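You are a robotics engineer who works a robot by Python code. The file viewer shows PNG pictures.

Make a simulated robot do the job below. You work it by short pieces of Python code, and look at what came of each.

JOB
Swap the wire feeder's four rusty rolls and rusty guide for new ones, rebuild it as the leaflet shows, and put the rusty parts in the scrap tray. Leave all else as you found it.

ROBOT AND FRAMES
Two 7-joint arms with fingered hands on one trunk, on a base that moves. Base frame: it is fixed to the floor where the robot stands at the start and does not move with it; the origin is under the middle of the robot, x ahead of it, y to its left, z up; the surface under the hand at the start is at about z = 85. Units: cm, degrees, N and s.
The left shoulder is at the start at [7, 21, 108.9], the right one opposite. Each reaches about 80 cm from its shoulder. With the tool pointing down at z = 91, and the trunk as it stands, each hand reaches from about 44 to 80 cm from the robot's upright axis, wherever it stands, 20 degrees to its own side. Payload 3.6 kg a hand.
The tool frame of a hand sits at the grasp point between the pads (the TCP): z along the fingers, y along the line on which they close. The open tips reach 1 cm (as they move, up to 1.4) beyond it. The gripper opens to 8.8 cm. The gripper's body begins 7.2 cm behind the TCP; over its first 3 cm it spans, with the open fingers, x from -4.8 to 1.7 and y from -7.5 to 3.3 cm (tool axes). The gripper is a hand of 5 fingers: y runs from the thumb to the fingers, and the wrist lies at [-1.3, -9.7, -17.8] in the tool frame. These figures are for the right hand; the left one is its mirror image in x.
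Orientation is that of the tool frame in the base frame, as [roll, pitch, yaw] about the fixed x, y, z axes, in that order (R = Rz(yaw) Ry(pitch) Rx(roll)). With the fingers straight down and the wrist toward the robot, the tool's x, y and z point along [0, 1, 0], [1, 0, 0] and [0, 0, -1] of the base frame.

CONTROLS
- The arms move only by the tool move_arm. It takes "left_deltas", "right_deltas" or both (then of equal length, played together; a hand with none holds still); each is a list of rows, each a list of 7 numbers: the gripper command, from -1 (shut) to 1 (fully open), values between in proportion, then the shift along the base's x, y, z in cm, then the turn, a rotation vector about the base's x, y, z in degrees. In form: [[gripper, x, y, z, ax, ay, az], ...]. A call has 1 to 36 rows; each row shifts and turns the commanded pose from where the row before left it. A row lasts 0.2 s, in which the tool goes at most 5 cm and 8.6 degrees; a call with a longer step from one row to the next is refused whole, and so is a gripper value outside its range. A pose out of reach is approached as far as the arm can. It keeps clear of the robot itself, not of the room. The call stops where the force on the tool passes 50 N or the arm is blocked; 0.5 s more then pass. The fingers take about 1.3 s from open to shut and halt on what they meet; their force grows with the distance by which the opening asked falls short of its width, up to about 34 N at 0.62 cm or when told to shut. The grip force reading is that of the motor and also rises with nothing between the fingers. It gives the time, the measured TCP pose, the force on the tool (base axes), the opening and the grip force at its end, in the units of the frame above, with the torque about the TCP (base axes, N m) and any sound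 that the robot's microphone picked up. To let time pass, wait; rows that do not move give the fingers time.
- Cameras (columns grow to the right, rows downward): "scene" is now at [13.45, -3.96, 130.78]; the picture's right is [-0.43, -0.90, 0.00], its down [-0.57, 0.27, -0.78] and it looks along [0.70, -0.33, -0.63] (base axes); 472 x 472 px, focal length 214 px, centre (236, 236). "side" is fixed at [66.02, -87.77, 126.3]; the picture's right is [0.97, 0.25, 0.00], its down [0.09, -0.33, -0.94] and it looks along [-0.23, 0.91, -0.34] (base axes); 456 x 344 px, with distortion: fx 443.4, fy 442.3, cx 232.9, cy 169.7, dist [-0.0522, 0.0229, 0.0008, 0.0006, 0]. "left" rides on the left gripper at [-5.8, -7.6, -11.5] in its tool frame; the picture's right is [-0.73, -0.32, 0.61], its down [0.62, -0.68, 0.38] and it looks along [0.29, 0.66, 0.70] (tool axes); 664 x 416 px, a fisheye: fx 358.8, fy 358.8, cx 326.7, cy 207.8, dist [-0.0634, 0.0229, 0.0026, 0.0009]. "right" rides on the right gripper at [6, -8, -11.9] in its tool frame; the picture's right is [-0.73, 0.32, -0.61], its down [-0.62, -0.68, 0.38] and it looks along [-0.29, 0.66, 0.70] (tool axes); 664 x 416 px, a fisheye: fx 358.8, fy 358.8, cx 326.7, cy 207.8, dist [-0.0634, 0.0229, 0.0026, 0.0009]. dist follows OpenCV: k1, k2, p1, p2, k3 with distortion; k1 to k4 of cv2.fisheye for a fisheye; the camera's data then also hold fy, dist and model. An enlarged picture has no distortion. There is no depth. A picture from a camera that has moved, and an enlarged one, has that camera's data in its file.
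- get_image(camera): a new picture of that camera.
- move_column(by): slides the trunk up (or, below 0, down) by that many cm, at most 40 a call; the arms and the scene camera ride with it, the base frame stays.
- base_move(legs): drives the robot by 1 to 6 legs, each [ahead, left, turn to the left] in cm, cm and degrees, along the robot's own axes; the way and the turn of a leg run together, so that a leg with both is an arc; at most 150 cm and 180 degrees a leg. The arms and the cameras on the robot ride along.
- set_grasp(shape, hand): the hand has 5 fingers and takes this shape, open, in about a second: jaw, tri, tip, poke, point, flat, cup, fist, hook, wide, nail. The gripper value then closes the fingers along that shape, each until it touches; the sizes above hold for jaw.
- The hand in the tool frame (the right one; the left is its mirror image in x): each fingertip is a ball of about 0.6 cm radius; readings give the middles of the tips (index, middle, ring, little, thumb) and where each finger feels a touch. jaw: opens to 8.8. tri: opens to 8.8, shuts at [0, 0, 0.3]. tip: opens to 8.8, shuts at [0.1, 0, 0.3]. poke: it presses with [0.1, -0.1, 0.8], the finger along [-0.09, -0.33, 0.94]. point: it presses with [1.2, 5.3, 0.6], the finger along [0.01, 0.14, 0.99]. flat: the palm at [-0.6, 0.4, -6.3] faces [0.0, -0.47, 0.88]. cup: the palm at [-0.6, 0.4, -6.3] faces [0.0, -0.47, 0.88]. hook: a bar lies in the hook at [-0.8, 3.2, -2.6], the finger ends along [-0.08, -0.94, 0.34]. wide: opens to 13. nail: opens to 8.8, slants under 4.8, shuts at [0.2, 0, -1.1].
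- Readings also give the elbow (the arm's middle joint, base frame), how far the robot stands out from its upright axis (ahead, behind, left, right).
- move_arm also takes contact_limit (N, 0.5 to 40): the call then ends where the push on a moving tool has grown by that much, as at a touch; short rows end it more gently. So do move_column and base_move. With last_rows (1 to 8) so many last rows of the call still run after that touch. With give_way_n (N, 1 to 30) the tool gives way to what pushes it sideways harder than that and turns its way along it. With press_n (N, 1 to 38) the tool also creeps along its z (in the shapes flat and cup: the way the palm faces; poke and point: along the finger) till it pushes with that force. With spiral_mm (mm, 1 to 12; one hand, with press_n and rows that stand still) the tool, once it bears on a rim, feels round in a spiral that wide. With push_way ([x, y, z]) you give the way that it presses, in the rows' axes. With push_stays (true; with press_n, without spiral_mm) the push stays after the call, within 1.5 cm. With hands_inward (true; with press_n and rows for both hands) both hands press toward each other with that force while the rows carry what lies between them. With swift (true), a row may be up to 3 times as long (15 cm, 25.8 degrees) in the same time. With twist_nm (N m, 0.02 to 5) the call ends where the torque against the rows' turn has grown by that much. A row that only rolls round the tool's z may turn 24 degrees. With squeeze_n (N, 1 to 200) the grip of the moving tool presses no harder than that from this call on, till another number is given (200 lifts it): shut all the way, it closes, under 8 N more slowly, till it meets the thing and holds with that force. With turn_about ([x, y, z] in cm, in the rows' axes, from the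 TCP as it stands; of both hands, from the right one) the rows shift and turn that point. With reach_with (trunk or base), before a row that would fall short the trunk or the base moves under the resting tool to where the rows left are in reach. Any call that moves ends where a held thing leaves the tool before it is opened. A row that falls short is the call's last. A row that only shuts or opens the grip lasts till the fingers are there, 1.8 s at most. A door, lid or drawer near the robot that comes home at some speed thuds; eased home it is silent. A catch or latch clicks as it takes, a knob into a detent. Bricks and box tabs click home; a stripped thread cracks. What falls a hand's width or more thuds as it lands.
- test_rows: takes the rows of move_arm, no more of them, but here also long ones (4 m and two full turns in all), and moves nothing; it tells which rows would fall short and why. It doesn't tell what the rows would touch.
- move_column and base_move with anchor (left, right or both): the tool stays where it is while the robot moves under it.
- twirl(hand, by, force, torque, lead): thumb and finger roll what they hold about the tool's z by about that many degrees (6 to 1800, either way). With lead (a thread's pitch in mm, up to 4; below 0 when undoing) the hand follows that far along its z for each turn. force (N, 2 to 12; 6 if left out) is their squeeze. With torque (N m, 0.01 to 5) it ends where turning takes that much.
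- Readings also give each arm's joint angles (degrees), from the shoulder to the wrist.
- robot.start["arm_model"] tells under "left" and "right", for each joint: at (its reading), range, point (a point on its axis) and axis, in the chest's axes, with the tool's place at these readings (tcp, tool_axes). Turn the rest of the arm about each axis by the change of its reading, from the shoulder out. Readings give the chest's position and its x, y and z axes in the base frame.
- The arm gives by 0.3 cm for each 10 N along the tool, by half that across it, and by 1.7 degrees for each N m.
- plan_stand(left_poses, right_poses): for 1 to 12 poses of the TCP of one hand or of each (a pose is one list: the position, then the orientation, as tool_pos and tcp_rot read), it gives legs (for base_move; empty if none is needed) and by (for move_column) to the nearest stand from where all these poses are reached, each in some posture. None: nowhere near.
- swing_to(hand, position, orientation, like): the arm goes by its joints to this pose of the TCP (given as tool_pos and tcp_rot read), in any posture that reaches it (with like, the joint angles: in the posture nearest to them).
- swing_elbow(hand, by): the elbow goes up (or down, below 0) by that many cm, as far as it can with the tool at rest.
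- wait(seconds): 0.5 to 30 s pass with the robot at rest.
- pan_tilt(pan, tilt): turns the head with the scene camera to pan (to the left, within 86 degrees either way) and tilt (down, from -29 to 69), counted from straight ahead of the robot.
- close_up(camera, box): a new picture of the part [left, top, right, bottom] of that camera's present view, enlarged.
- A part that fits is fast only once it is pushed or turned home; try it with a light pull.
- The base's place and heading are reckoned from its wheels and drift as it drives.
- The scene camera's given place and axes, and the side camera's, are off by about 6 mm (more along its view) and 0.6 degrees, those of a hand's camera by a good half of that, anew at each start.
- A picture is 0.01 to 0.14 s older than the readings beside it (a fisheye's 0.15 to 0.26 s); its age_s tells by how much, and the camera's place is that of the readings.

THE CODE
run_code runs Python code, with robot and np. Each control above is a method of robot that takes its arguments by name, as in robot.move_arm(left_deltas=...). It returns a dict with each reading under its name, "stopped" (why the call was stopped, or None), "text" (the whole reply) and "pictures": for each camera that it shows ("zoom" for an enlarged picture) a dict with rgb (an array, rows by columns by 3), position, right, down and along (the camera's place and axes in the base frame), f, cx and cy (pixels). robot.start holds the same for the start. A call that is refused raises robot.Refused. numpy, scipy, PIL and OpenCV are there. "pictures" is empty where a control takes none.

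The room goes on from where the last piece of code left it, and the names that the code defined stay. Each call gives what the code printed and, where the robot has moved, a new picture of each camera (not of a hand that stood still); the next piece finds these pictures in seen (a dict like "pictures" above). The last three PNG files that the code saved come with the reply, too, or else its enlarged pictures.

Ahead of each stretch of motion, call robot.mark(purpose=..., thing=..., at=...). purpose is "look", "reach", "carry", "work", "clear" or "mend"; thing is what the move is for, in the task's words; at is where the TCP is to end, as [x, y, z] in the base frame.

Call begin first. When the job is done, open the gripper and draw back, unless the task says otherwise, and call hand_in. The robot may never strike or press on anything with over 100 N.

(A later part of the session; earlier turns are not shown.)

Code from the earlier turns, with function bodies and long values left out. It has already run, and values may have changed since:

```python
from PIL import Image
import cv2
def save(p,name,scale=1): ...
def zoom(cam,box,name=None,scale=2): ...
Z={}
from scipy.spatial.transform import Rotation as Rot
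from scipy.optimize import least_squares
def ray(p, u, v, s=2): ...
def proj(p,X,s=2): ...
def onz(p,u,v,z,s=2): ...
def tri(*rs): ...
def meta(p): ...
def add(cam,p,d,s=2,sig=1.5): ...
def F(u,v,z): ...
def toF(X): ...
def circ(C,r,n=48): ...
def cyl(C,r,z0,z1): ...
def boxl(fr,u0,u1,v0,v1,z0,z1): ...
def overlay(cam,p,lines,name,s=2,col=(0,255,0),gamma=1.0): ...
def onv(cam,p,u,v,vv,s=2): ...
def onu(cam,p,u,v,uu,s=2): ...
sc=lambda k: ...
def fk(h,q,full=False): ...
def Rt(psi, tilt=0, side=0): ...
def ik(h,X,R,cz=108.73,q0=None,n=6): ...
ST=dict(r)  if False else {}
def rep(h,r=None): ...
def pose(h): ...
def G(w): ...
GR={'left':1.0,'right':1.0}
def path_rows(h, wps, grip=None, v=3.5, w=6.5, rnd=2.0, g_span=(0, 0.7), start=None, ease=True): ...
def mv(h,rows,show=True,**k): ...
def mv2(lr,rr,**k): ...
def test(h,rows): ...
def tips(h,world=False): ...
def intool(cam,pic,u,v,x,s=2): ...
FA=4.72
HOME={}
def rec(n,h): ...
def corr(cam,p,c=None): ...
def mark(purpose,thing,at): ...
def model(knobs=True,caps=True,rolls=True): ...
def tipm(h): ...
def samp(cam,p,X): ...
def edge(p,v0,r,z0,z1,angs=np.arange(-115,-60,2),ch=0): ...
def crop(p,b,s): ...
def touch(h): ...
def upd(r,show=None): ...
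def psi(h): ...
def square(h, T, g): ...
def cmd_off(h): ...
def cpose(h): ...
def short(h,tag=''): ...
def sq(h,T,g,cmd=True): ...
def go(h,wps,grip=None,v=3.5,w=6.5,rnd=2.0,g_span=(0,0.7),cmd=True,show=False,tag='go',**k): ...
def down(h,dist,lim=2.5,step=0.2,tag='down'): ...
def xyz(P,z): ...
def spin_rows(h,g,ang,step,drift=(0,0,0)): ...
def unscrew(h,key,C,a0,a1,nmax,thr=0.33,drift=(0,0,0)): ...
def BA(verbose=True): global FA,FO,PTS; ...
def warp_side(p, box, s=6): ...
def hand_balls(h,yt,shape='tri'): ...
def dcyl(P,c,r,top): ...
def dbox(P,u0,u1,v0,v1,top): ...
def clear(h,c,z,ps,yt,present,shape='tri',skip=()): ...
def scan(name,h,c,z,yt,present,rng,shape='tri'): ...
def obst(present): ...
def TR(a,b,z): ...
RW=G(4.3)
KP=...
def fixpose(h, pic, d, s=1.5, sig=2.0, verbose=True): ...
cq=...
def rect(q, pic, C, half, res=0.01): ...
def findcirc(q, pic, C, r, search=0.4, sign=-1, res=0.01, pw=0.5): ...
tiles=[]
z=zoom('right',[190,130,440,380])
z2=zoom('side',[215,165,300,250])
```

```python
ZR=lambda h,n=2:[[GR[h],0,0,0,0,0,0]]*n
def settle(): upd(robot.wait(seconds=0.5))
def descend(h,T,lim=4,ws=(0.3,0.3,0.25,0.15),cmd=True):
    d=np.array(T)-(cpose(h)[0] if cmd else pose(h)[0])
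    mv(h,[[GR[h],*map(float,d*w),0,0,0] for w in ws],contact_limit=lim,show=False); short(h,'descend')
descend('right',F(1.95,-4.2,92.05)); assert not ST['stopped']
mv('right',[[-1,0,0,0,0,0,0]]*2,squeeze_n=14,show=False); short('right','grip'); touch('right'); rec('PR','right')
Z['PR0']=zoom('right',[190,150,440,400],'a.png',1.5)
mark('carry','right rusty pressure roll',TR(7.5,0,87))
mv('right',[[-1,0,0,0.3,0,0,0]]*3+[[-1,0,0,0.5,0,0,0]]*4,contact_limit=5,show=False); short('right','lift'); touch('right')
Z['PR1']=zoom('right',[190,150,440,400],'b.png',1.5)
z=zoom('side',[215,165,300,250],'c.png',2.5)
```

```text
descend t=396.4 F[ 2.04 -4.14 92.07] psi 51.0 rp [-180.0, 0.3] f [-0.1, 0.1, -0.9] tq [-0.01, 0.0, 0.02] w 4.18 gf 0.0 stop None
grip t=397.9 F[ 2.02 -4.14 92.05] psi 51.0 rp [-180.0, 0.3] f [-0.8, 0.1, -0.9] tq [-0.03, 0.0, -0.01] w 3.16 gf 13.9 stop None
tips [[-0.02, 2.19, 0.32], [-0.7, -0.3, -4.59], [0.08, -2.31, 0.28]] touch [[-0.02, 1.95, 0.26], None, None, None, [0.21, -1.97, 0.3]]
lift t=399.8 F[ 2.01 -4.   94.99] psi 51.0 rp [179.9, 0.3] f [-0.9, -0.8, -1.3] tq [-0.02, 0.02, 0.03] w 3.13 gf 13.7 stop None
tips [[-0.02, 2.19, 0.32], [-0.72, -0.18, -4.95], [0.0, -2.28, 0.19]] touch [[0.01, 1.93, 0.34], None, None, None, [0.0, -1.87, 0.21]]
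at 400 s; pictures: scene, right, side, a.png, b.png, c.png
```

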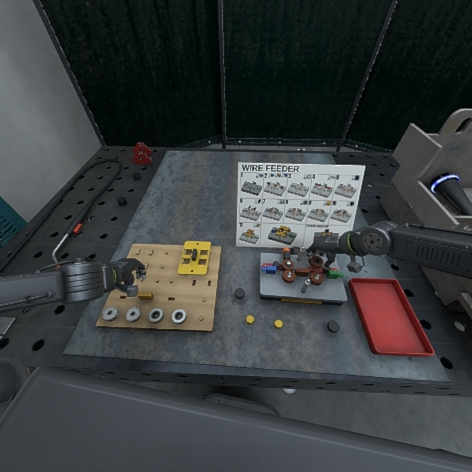

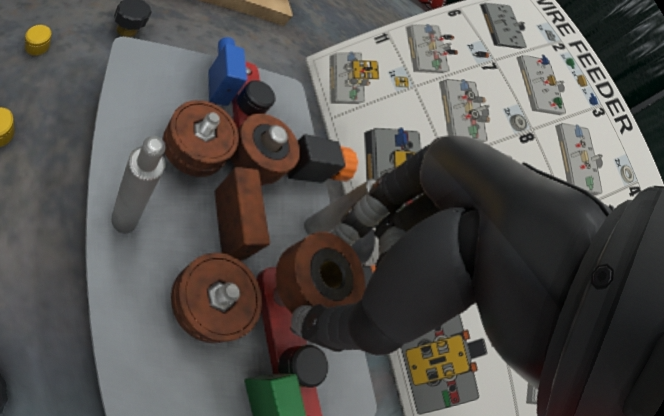

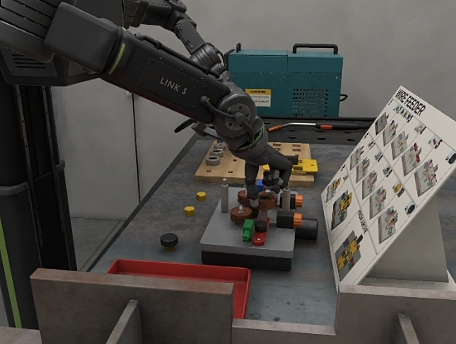

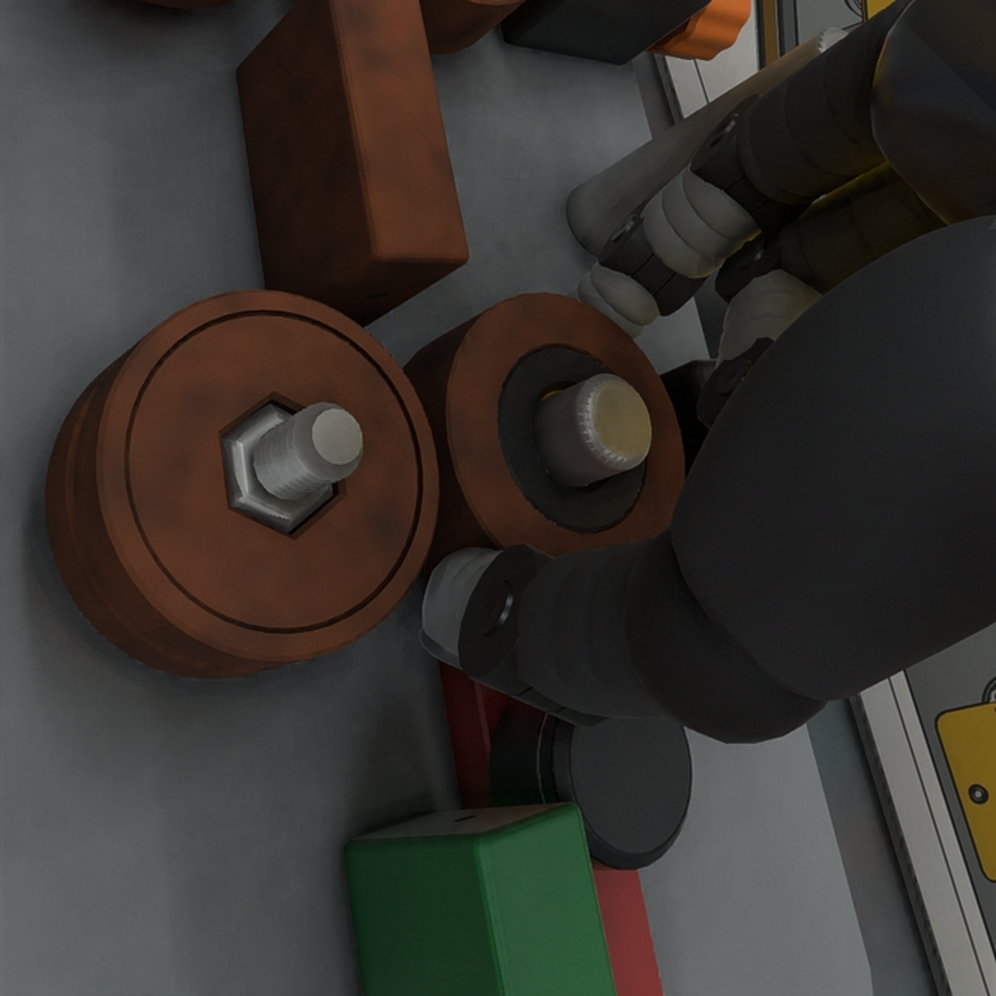

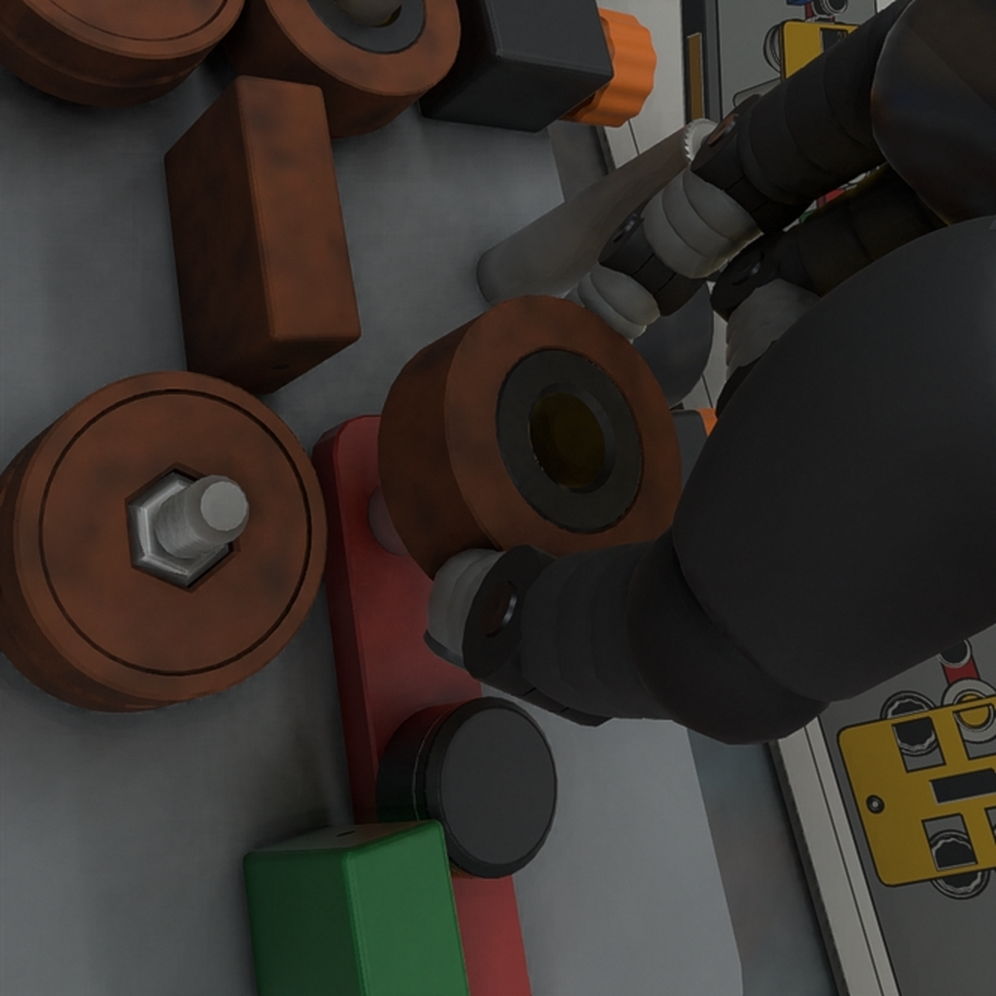

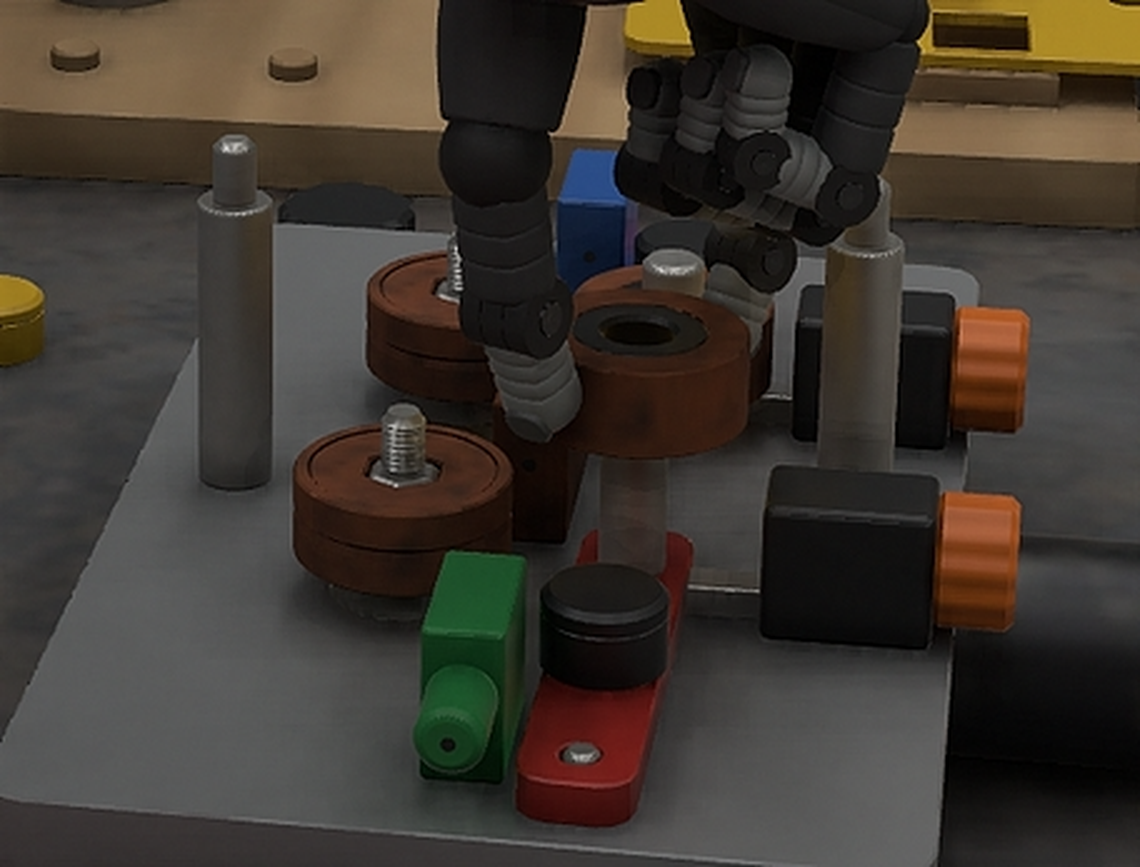

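```python
def to_tray(thing,a,b,zc,ps,wopen):
    h='right'; p=pose(h)[0]; T=TR(a,b,zc)
    mark('carry',thing,T)
    rows=path_rows(h,[(xyz(p,99.3),None),(TR(a,b-3,98),Rt(ps)),(TR(a,b,93),None),(T+[0,0,0.9],None)],rnd=1.8,start=cpose(h))
    t=robot.test_rows(right_deltas=rows)['text']; assert 'every row' in t,t
    mv(h,rows,show=False); short(h,'over tray'); assert not ST['stopped'] and ST[h+'_finger_force']>5
    down(h,1.8,lim=2.5); assert ST['stopped']
    mark('clear',thing,T+[0,0,8])
    mv(h,[[wopen,0,0,0,0,0,0]],show=False)
def reach(h,thing,c,z,ps,g,up=8,via=()):
    T=F(c[0],c[1],z); mark('reach',thing,T); p=pose(h)[0]
    rows=path_rows(h,[(p+[0,0,up],None),*via,(F(c[0],c[1],100),Rt(FA+ps)),(T+[0,0,2.0],None)],g,rnd=1.5,start=cpose(h),g_span=(0.25,0.7))
    t=robot.test_rows(**{h+'_deltas':rows})['text']; assert 'every row' in t,t
    mv(h,rows,show=False); short(h,'above')
    descend(h,T); assert not ST['stopped']
def lift(h,lim=5,n=4):
    g=GR[h]; mv(h,[[g,0,0,0.3,0,0,0]]*3+[[g,0,0,0.5,0,0,0]]*n,contact_limit=lim,show=False); short(h,'lift'); touch(h)
to_tray('right rusty pressure roll',7.6,0,86.9,75,RW)
reach('right','right rusty drive roll',(-2,-4.2),92.05,90,RW,up=9,via=[(F(-2,-12,100),Rt(FA+85))])
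mv('right',[[-1,0,0,0,0,0,0]]*2,squeeze_n=14,show=False); short('right','grip'); touch('right'); rec('DR','right')
Z['DR0']=zoom('right',[190,150,440,400],'a.png',1.5)
mark('carry','right rusty drive roll',TR(3.0,0,87))
lift('right')
z=zoom('side',[215,165,300,250],'c.png',2.5)
```

```text
over tray t=402.6 F[ -0.81 -25.04  87.89] psi 69.7 rp [180.0, 0.1] f [-0.7, -0.7, -1.5] tq [-0.01, -0.01, 0.01] w 3.13 gf 13.9 stop None
down t=404.3 F[ -0.8  -25.    87.05] psi 69.8 rp [-180.0, 0.1] f [0.1, 0.3, 0.4] tq [0.07, -0.01, 0.03] w 3.13 gf 13.9 stop stopped in row 6 (right hand): the force on the tool changed by as much as was asked; the commanded pose now lies on the row's line, as far along as the tool got
above t=409.0 F[-2.2  -4.05 94.18] psi 90.5 rp [179.9, 0.1] f [0.0, -0.6, 0.3] tq [0.03, 0.01, 0.0] w 4.26 gf 0.1 stop None
descend t=410.4 F[-2.11 -4.16 92.01] psi 90.5 rp [179.9, 0.1] f [1.5, 1.0, 0.7] tq [0.01, 0.0, -0.01] w 4.26 gf 0.0 stop None
grip t=412.1 F[-2.02 -4.07 92.04] psi 90.4 rp [179.8, 0.2] f [1.4, -1.6, -0.1] tq [-0.04, -0.03, 0.0] w 3.15 gf 13.9 stop None
tips [[0.07, 2.11, 0.28], [-0.72, -0.32, -4.74], [0.0, -2.39, 0.19]] touch [[0.1, 1.83, 0.27], None, None, None, [-0.05, -1.92, 0.17]]
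lift t=413.9 F[-2.07 -4.13 95.01] psi 90.6 rp [179.9, 0.2] f [-0.1, -0.5, -1.7] tq [-0.01, 0.01, 0.03] w 3.16 gf 13.9 stop None
tips [[0.07, 2.11, 0.28], [-0.66, -0.24, -4.88], [-0.06, -2.4, 0.23]] touch [[0.09, 1.84, 0.31], None, None, None, [0.15, -2.0, 0.26]]
at 414 s; pictures: scene, right, side, a.png, c.png
```

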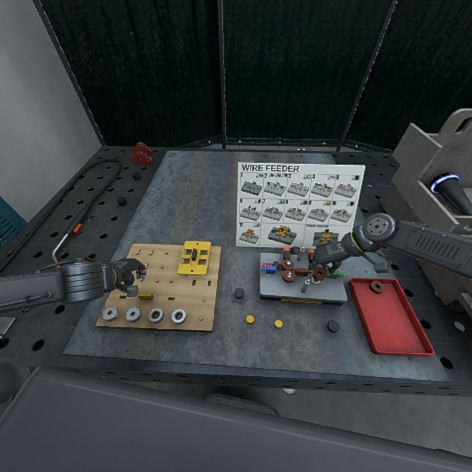

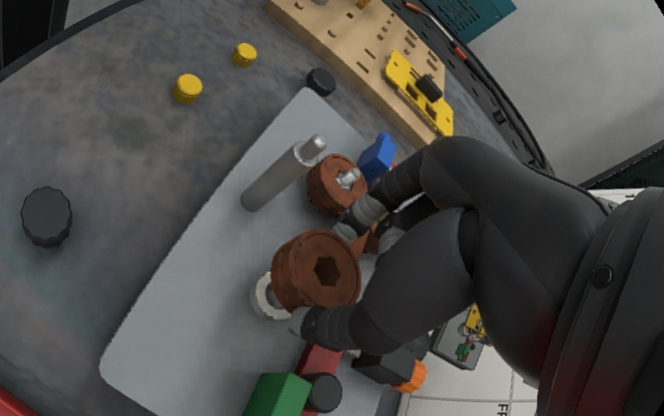

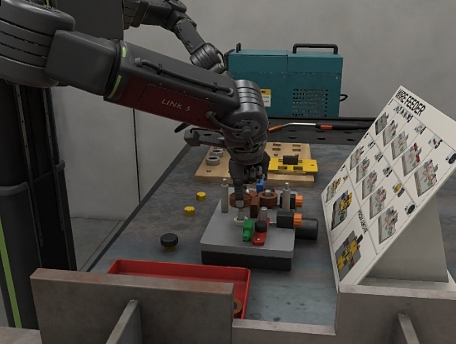

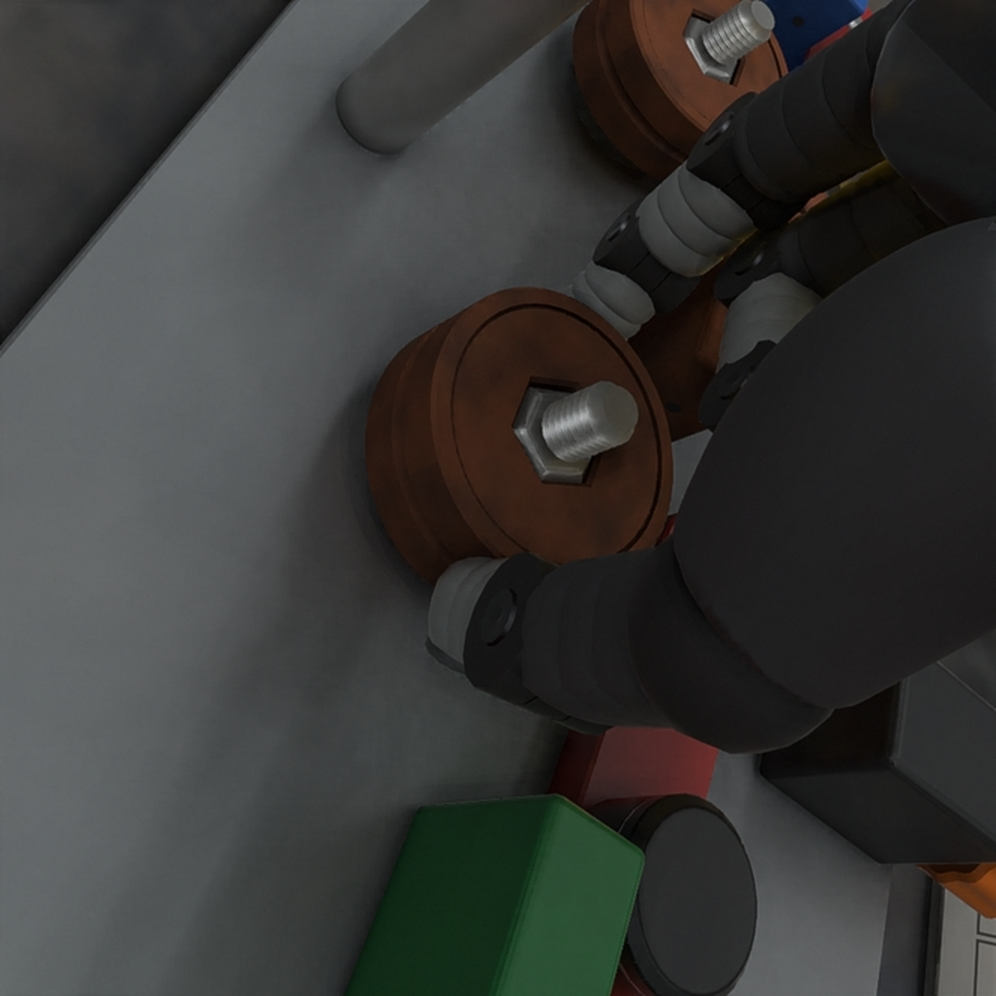

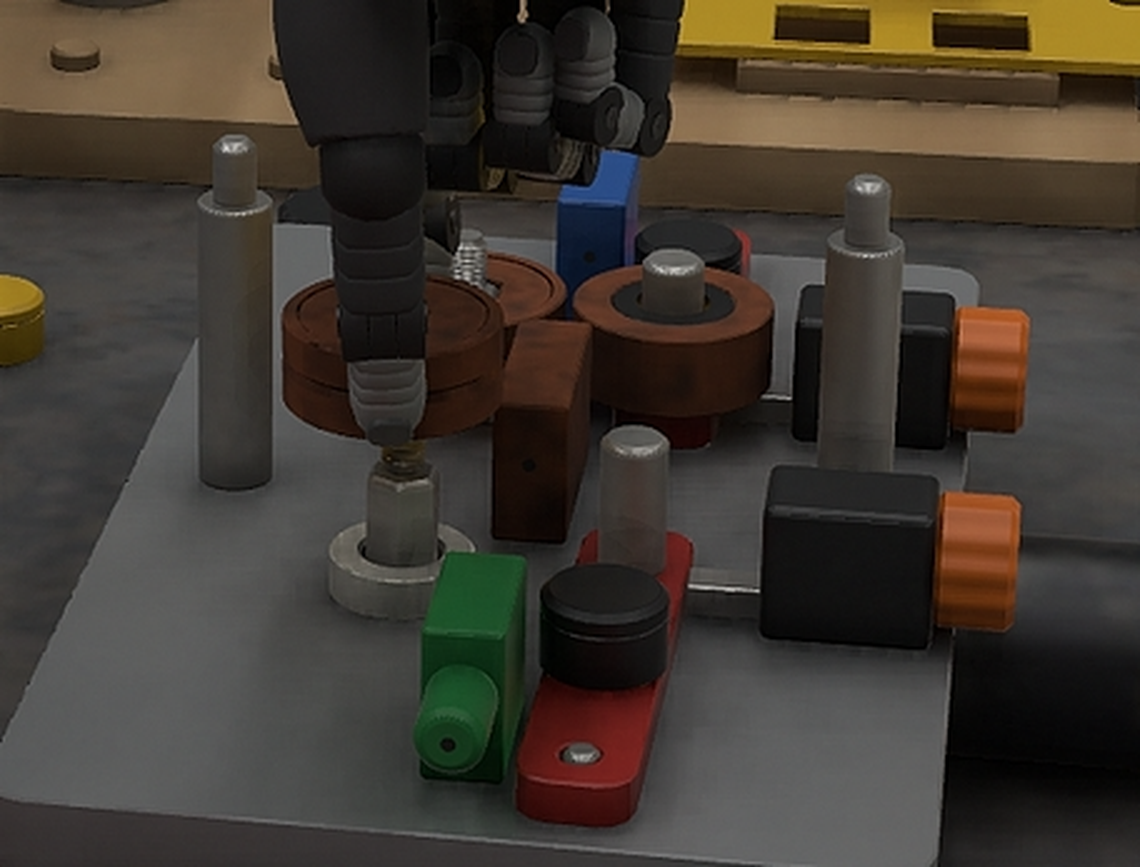

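```python
to_tray('right rusty drive roll',3.0,0,87.05,85,RW)
reach('right','left rusty drive roll',(-1.97,4.2),92.05,90,RW,up=9,via=[(F(-2,-10,100.5),Rt(FA+88))])
mv('right',[[-1,0,0,0,0,0,0]]*2,squeeze_n=14,show=False); short('right','grip'); touch('right'); rec('DL','right')
Z['DL0']=zoom('right',[190,150,440,400],'a.png',1.5)
mark('carry','left rusty drive roll',TR(-1.6,0,87))
lift('right')
z=zoom('side',[215,165,300,250],'c.png',2.5)
```

```text
over tray t=416.8 F[ -5.55 -25.19  87.92] psi 79.6 rp [179.7, -0.2] f [-0.7, -0.1, -0.6] tq [-0.05, 0.0, 0.01] w 3.1 gf 14.1 stop None
down t=418.7 F[ -5.5  -25.26  87.01] psi 79.5 rp [179.7, -0.3] f [0.3, 0.5, -0.3] tq [-0.03, 0.0, 0.02] w 3.12 gf 14.0 stop stopped in row 7 (right hand): the force on the tool changed by as much as was asked; the commanded pose now lies on the row's line, as far along as the tool got
above t=424.8 F[-2.03  4.24 94.2 ] psi 90.0 rp [179.9, -0.1] f [-0.7, 0.4, 0.5] tq [0.04, 0.03, 0.01] w 4.24 gf 0.1 stop None
descend t=426.1 F[-1.92  4.18 92.13] psi 90.0 rp [179.9, -0.1] f [-0.2, 0.9, -0.2] tq [-0.02, -0.01, -0.03] w 4.24 gf 0.1 stop None
grip t=427.7 F[-1.89  4.17 92.12] psi 90.0 rp [179.9, -0.1] f [1.1, -0.5, 1.0] tq [0.01, -0.02, 0.0] w 3.13 gf 12.9 stop None
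tips [[-0.03, 2.05, 0.35], [-0.73, -0.29, -4.69], [0.03, -2.26, 0.22]] touch [[0.06, 1.87, 0.35], None, None, None, [0.1, -2.04, 0.25]]
lift t=429.7 F[-1.94  4.3  94.89] psi 90.1 rp [179.9, -0.1] f [1.2, 0.1, -1.5] tq [-0.02, 0.03, -0.02] w 3.05 gf 14.0 stop None
tips [[0.07, 2.06, 0.36], [-0.74, -0.21, -4.91], [0.14, -2.33, 0.26]] touch [[0.04, 1.77, 0.22], None, None, None, [0.2, -1.98, 0.29]]
at 430 s; pictures: scene, right, side, a.png, c.png
```

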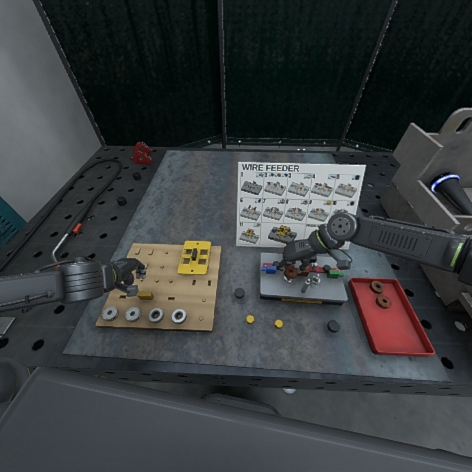

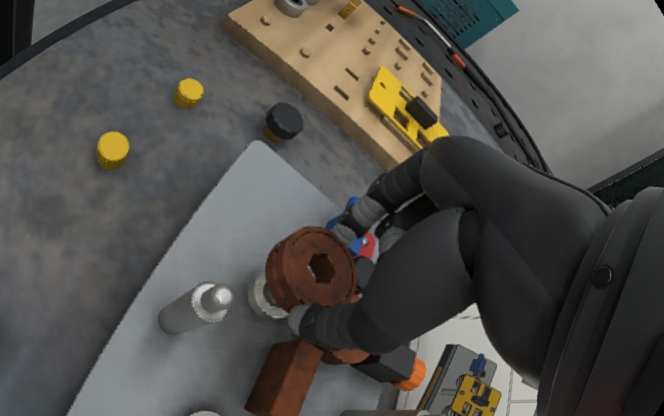

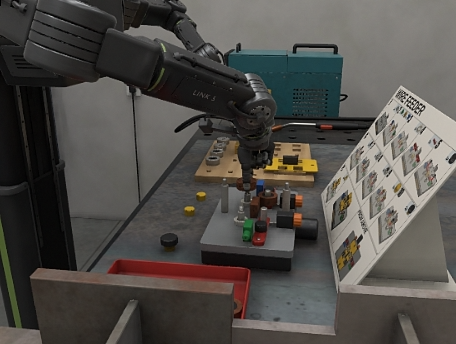

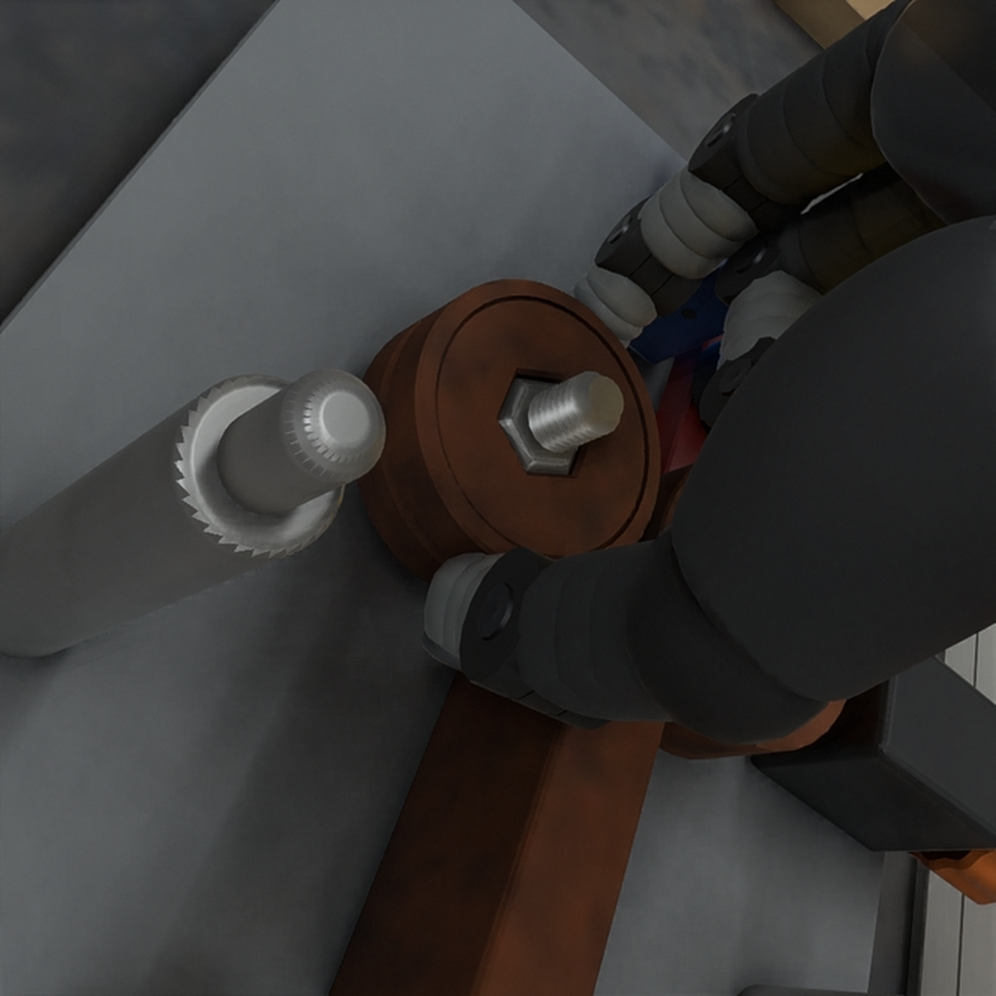

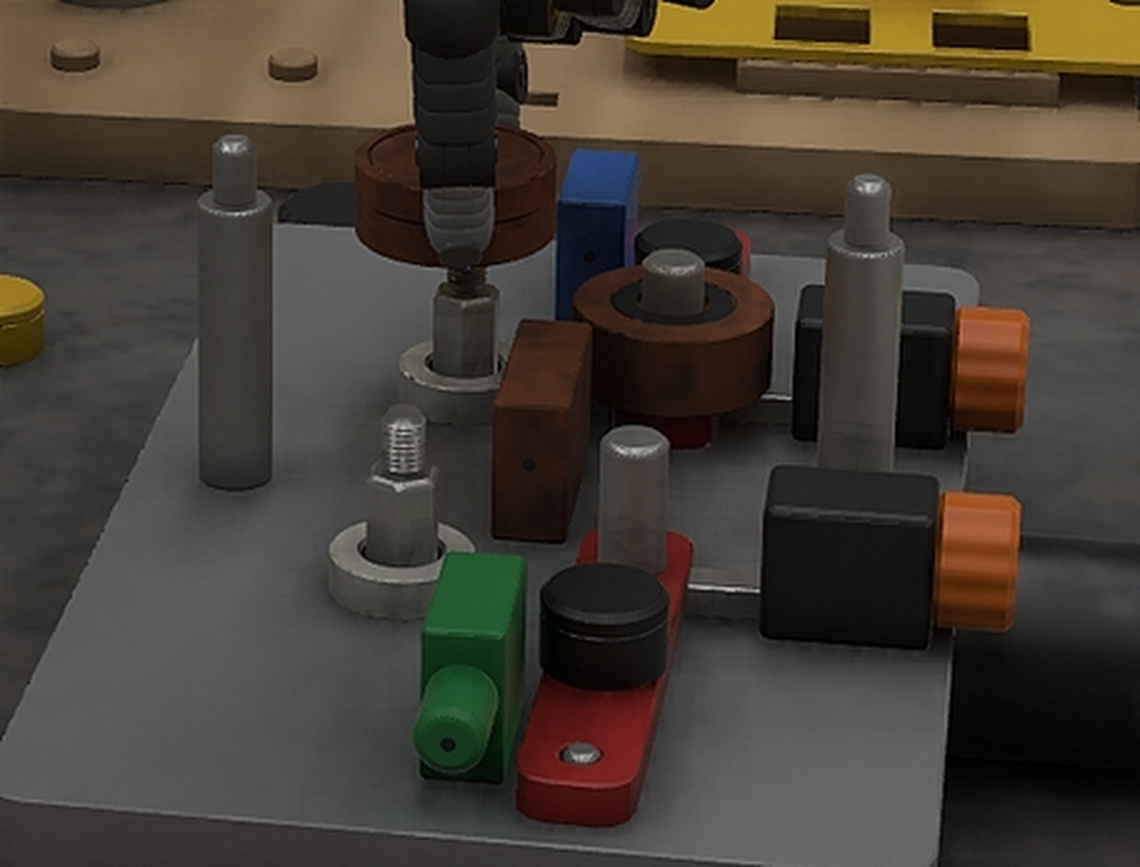

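```python
to_tray('left rusty drive roll',-1.6,0,87.05,80,RW)
reach('right','rusty guide',(0,0),92.2,2,G(2.4),up=9,via=[(F(-2,-12,100.5),Rt(FA+40))])
mv('right',[[-1,0,0,0,0,0,0]]*2,squeeze_n=14,show=False); short('right','grip'); touch('right'); rec('G','right')
Z['G0']=zoom('right',[190,150,440,400],'a.png',1.5)
mark('carry','rusty guide',TR(4,4.6,89))
lift('right',lim=12,n=2)
z=zoom('side',[215,165,300,250],'c.png',2.5)
```

```text
over tray t=430.7 F[-1.86  3.67 98.11] psi 89.3 rp [180.0, -0.1] f [1.0, 0.3, 1.1] tq [-0.02, 0.01, 0.01] w 0.58 gf 0.0 stop stopped in row 4 (right hand): the held thing left the tool; the commanded pose is now the measured one
Traceback (most recent call last):
  File "code68", line 2, in <module>
    to_tray('left rusty drive roll',-1.6,0,87.05,80,RW)
    ~~~~~~~^^^^^^^^^^^^^^^^^^^^^^^^^^^^^^^^^^^^^^^^^^^^
  File "code66", line 7, in to_tray
    mv(h,rows,show=False); short(h,'over tray'); assert not ST['stopped'] and ST[h+'_finger_force']>5
                                                        ^^^^^^^^^^^^^^^^^^^^^^^^^^^^^^^^^^^^^^^^^^^^^
AssertionError
at 431 s; pictures: scene, right, side
```

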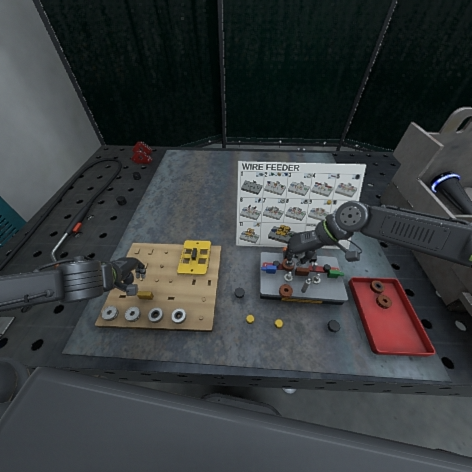

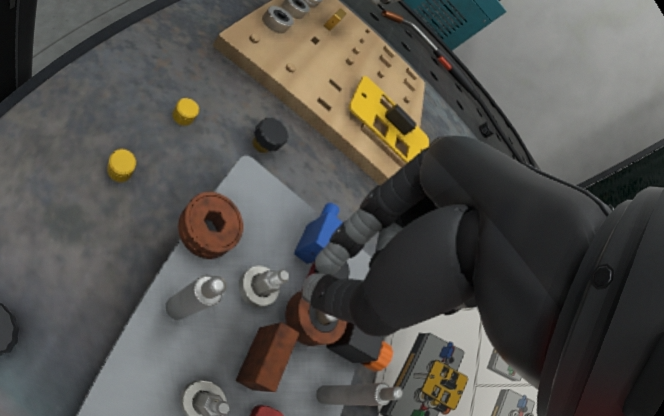

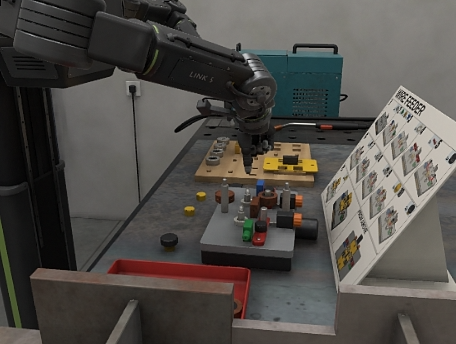

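```python
print(ST['text'].split('\n')[-3:])
settle(); short('right')
Z['r7']=zoom('right',[150,150,400,416],'a.png',2)
Z['d7']=zoom('side',[190,165,300,260],'b.png',2.5)
Z['s7']=zoom('scene',[255,245,345,315],'c.png',2.5)
```

```text
['chest axes: [[1.0, -0.0001, -0.0028], [0.0001, 1.0, -0.0012], [0.0028, 0.0012, 1.0]]', 'head pan, tilt: [9.9, 48.0]', 'stopped in row 4 (right hand): the held thing left the tool; the commanded pose is now the measured one']
 t=431.2 F[-2.    3.68 98.13] psi 89.3 rp [179.9, 0.0] f [0.2, -0.3, -0.2] tq [0.0, 0.0, -0.02] w 0.01 gf 14.1 stop None
at 431 s; pictures: scene, right, side, a.png, b.png, c.png
```

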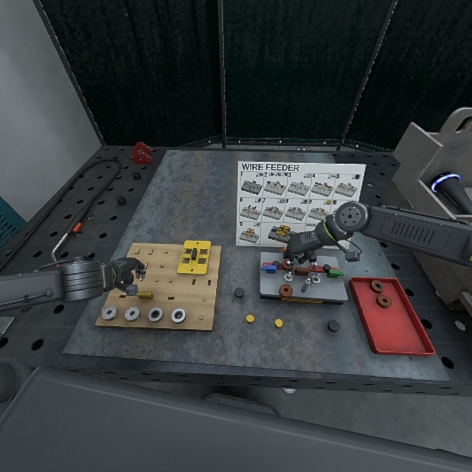

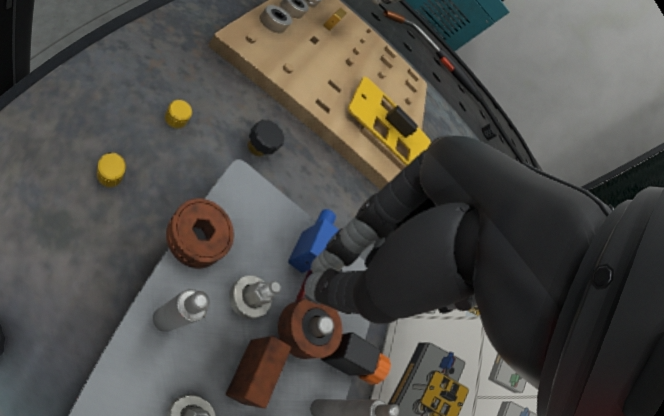

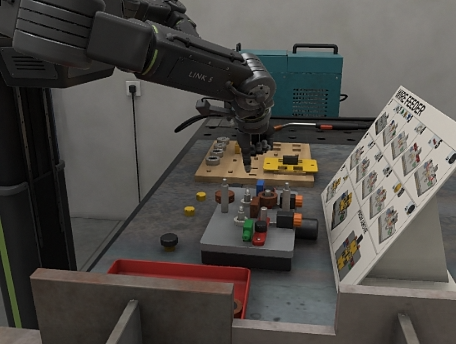

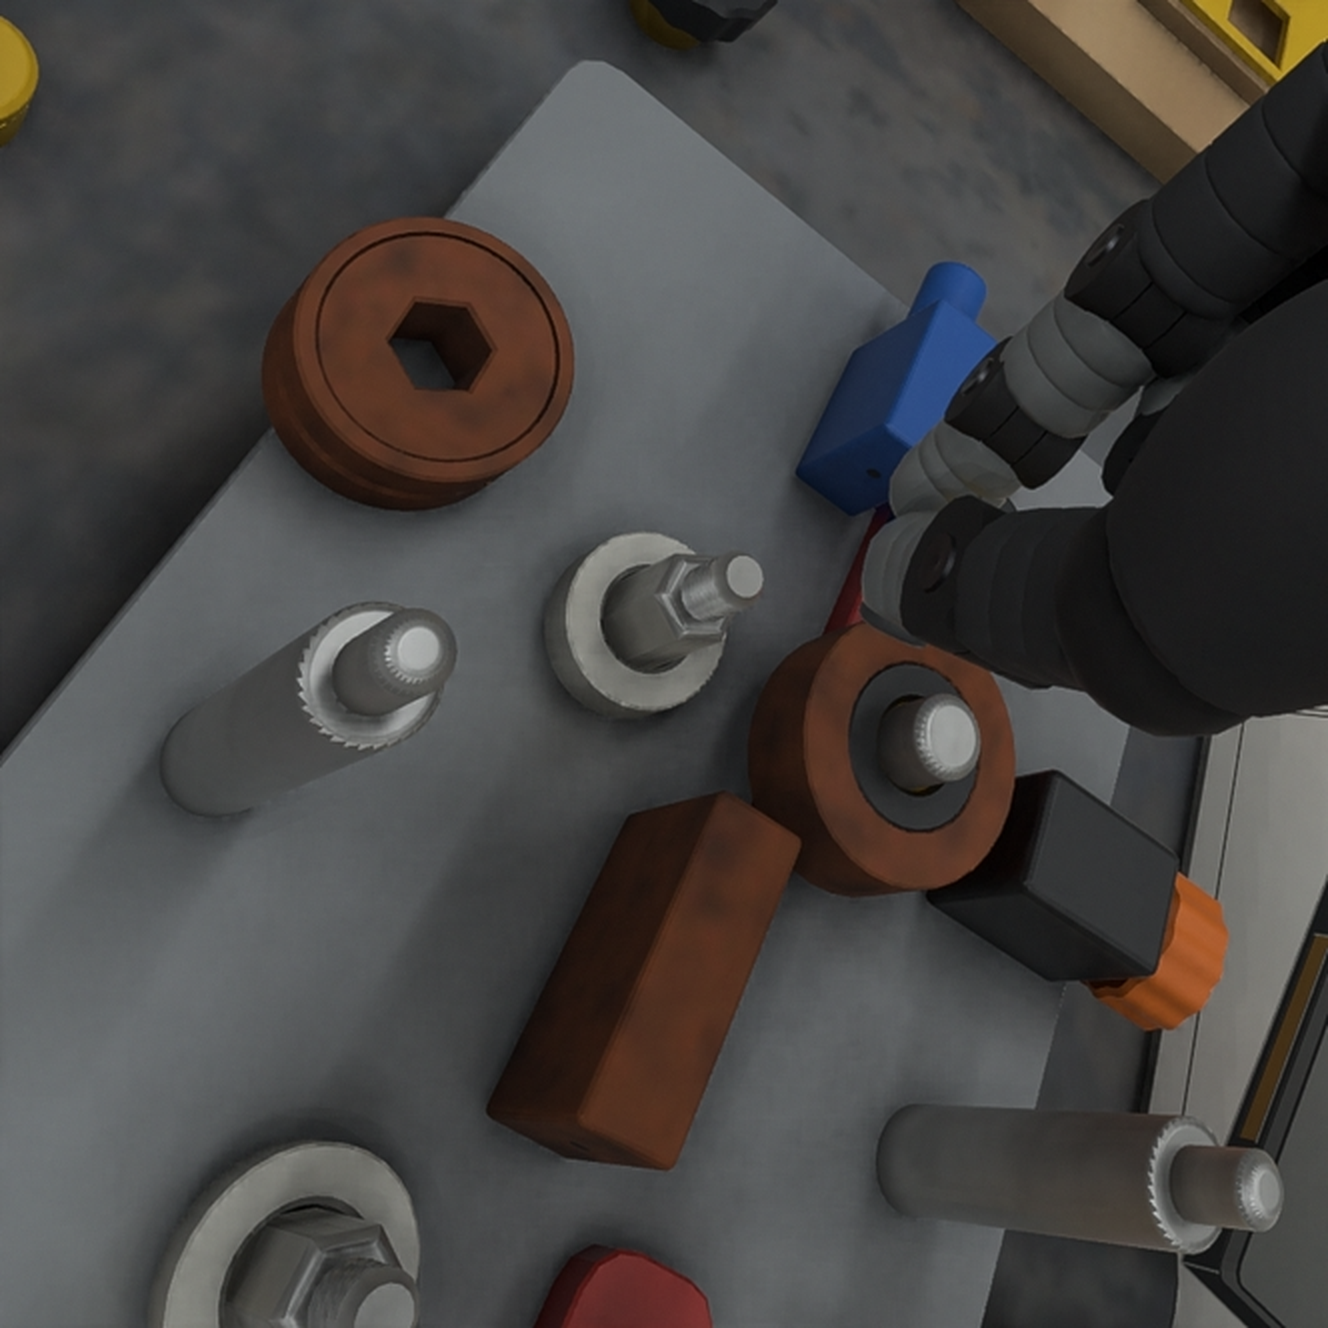

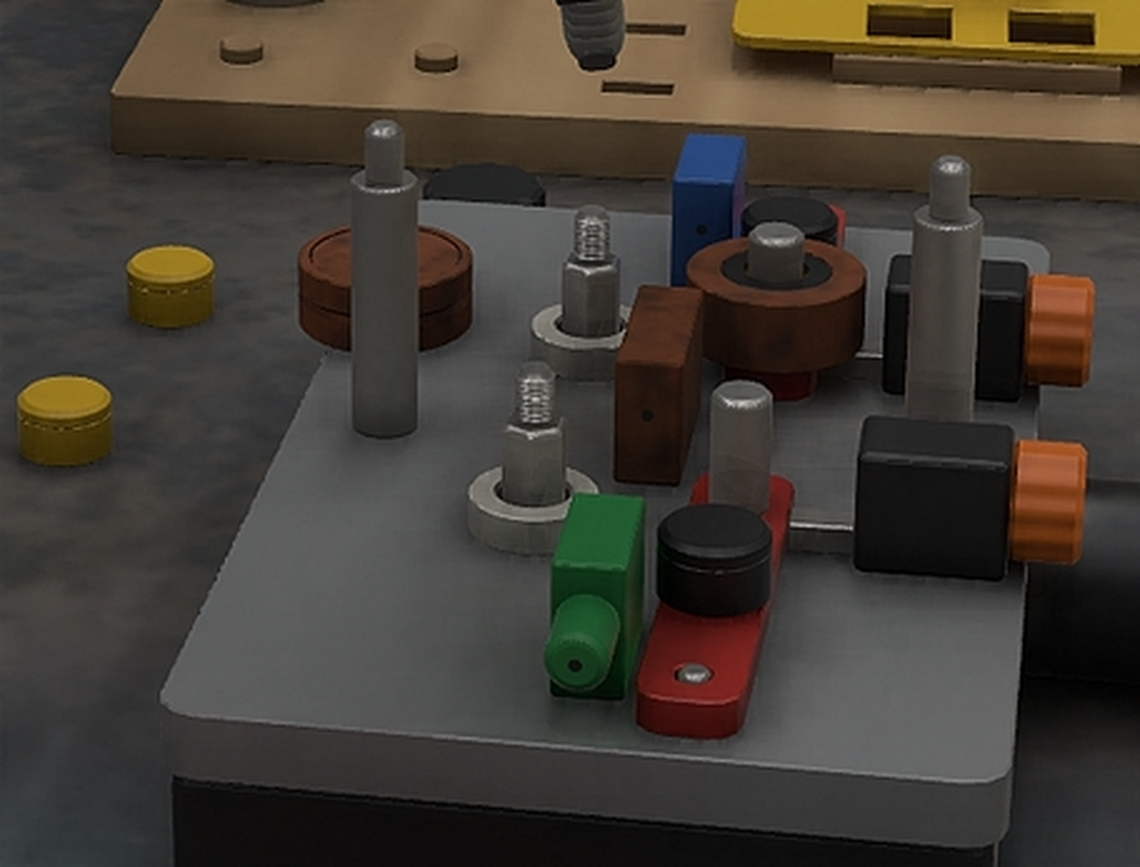

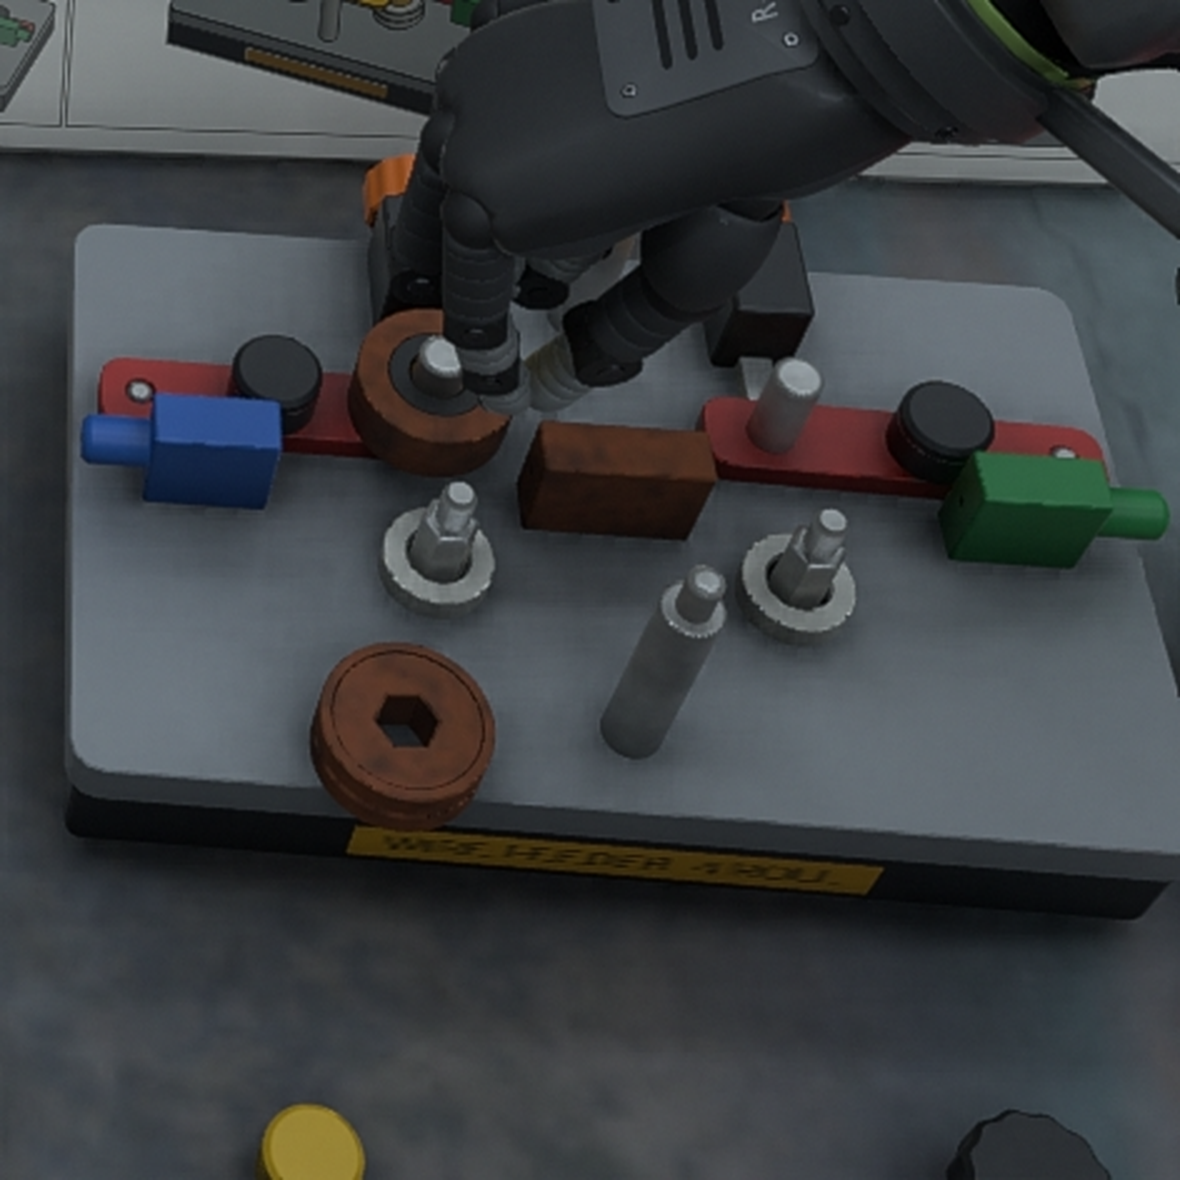

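```python
def pic_pose(h,pic):
    # tool pose that belongs to a hand picture, from the nominal mount
    M=np.stack([pic['right'],pic['down'],pic['along']],1); R=M@MOUNT[h][1].T; U,_,Vt=np.linalg.svd(R); R=U@Vt
    return pic['position']-R@MOUNT[h][0],Rot.from_matrix(R)
MOUNT={}
for h in('left','right'):
    pc=robot.get_image(camera=h)['pictures'][h]; p,R=pose(h)
    MOUNT[h]=(R.inv().apply(pc['position']-p),R.as_matrix().T@np.stack([pc['right'],pc['down'],pc['along']],1)); print(h,MOUNT[h][0])
def incam(h,pic):
    # the calibrated camera in a frame that rides with the tool: x ahead (tool y), y left (tool x), z up
    p,R=pic_pose(h,pic); q=corr(h,pic); A=Rt(0)*R.inv(); c=dict(q)
    c['position']=A.apply(q['position']-p)
    for k in('right','down','along'): c[k]=A.apply(q[k])
    return c
def fit_face(q,pic,C,rs,signs,search=0.45,zs=None):
    # fit centre and height of a face from rings of known radius
    best=None
    for dz in (zs if zs is not None else [0]):
        out=[findcirc(q,pic,np.array(C)+[0,0,dz],r,search,sg) for r,sg in zip(rs,signs)]
        sc=sum(o[1] for o in out)
        if best is None or sc>best[0]: best=(sc,[o[0] for o in out])
    return best
tiles=[]
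for k,ztop in [('PR0',92.45-92.05),('PR1',0.4),('DR0',92.45-92.04),('DL0',92.45-92.12)]:
    q=incam('right',Z[k]); tiles.append(rect(q,Z[k],[0,0,ztop],2.5,0.0125))
    if k[0]=='P': sc=[(round(findcirc(q,Z[k],[0,0,ztop],r,0.4,1)[1],2),float(r)) for r in np.arange(1.08,1.3,0.02)]; sg=1
    else: sc=[(round(findcirc(q,Z[k],[0,0,ztop],r,0.4,0)[1],2),float(r)) for r in np.arange(1.6,1.85,0.02)]; sg=0
    r=max(sc)[1]; print(k,max(sc),findcirc(q,Z[k],[0,0,ztop],r,0.4,sg)[0],HOME[k[:2]]['tips'][[0,4]].tolist())
a=np.vstack([np.hstack(tiles[:2]),np.hstack(tiles[2:])]); Image.fromarray((255*(a/255.)**0.6).astype(np.uint8)).save('a.png')
P_,R_,cq=fixpose('right',Z['r7'],dict(fpin=(418,648),studL=(745,576),axL=(948,736),rpin=(1264,1190)),s=2)
c0=onz(cq,440,345,91.65); X,sc=findcirc(cq,Z['r7'],c0,1.72,0.3,0); print(toF(c0),toF(X),sc); FALL=toF(X)
```

```text
left [ -5.68  -7.49 -11.64]
right [  5.97  -8.03 -11.91]
PR0 (0.67, 1.2200000000000002) [ 0.05 -0.03  0.4 ] [[-0.02, 2.19, 0.32], [0.08, -2.31, 0.28]]
PR1 (0.8, 1.2000000000000002) [0.  0.  0.4] [[-0.02, 2.19, 0.32], [0.08, -2.31, 0.28]]
DR0 (0.4, 1.6600000000000001) [-0.03  0.18  0.41] [[0.07, 2.11, 0.28], [0.0, -2.39, 0.19]]
DL0 (0.45, 1.6600000000000001) [-0.01  0.37  0.33] [[-0.03, 2.05, 0.35], [0.03, -2.26, 0.22]]
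true F [-1.89  3.59 98.2 ] read [-2.    3.68 98.13] cmd [-1.97  3.69 98.05] rot corr [ 0.16 -0.09 -0.09] res [-0.1  0.  -1.3  0.2  3.2 -1.  -1.   0.9]
[-6.81  5.36 91.65] [-6.74  5.35 91.65] 0.1319718062877655
at 431 s; pictures: scene, side, a.png
```

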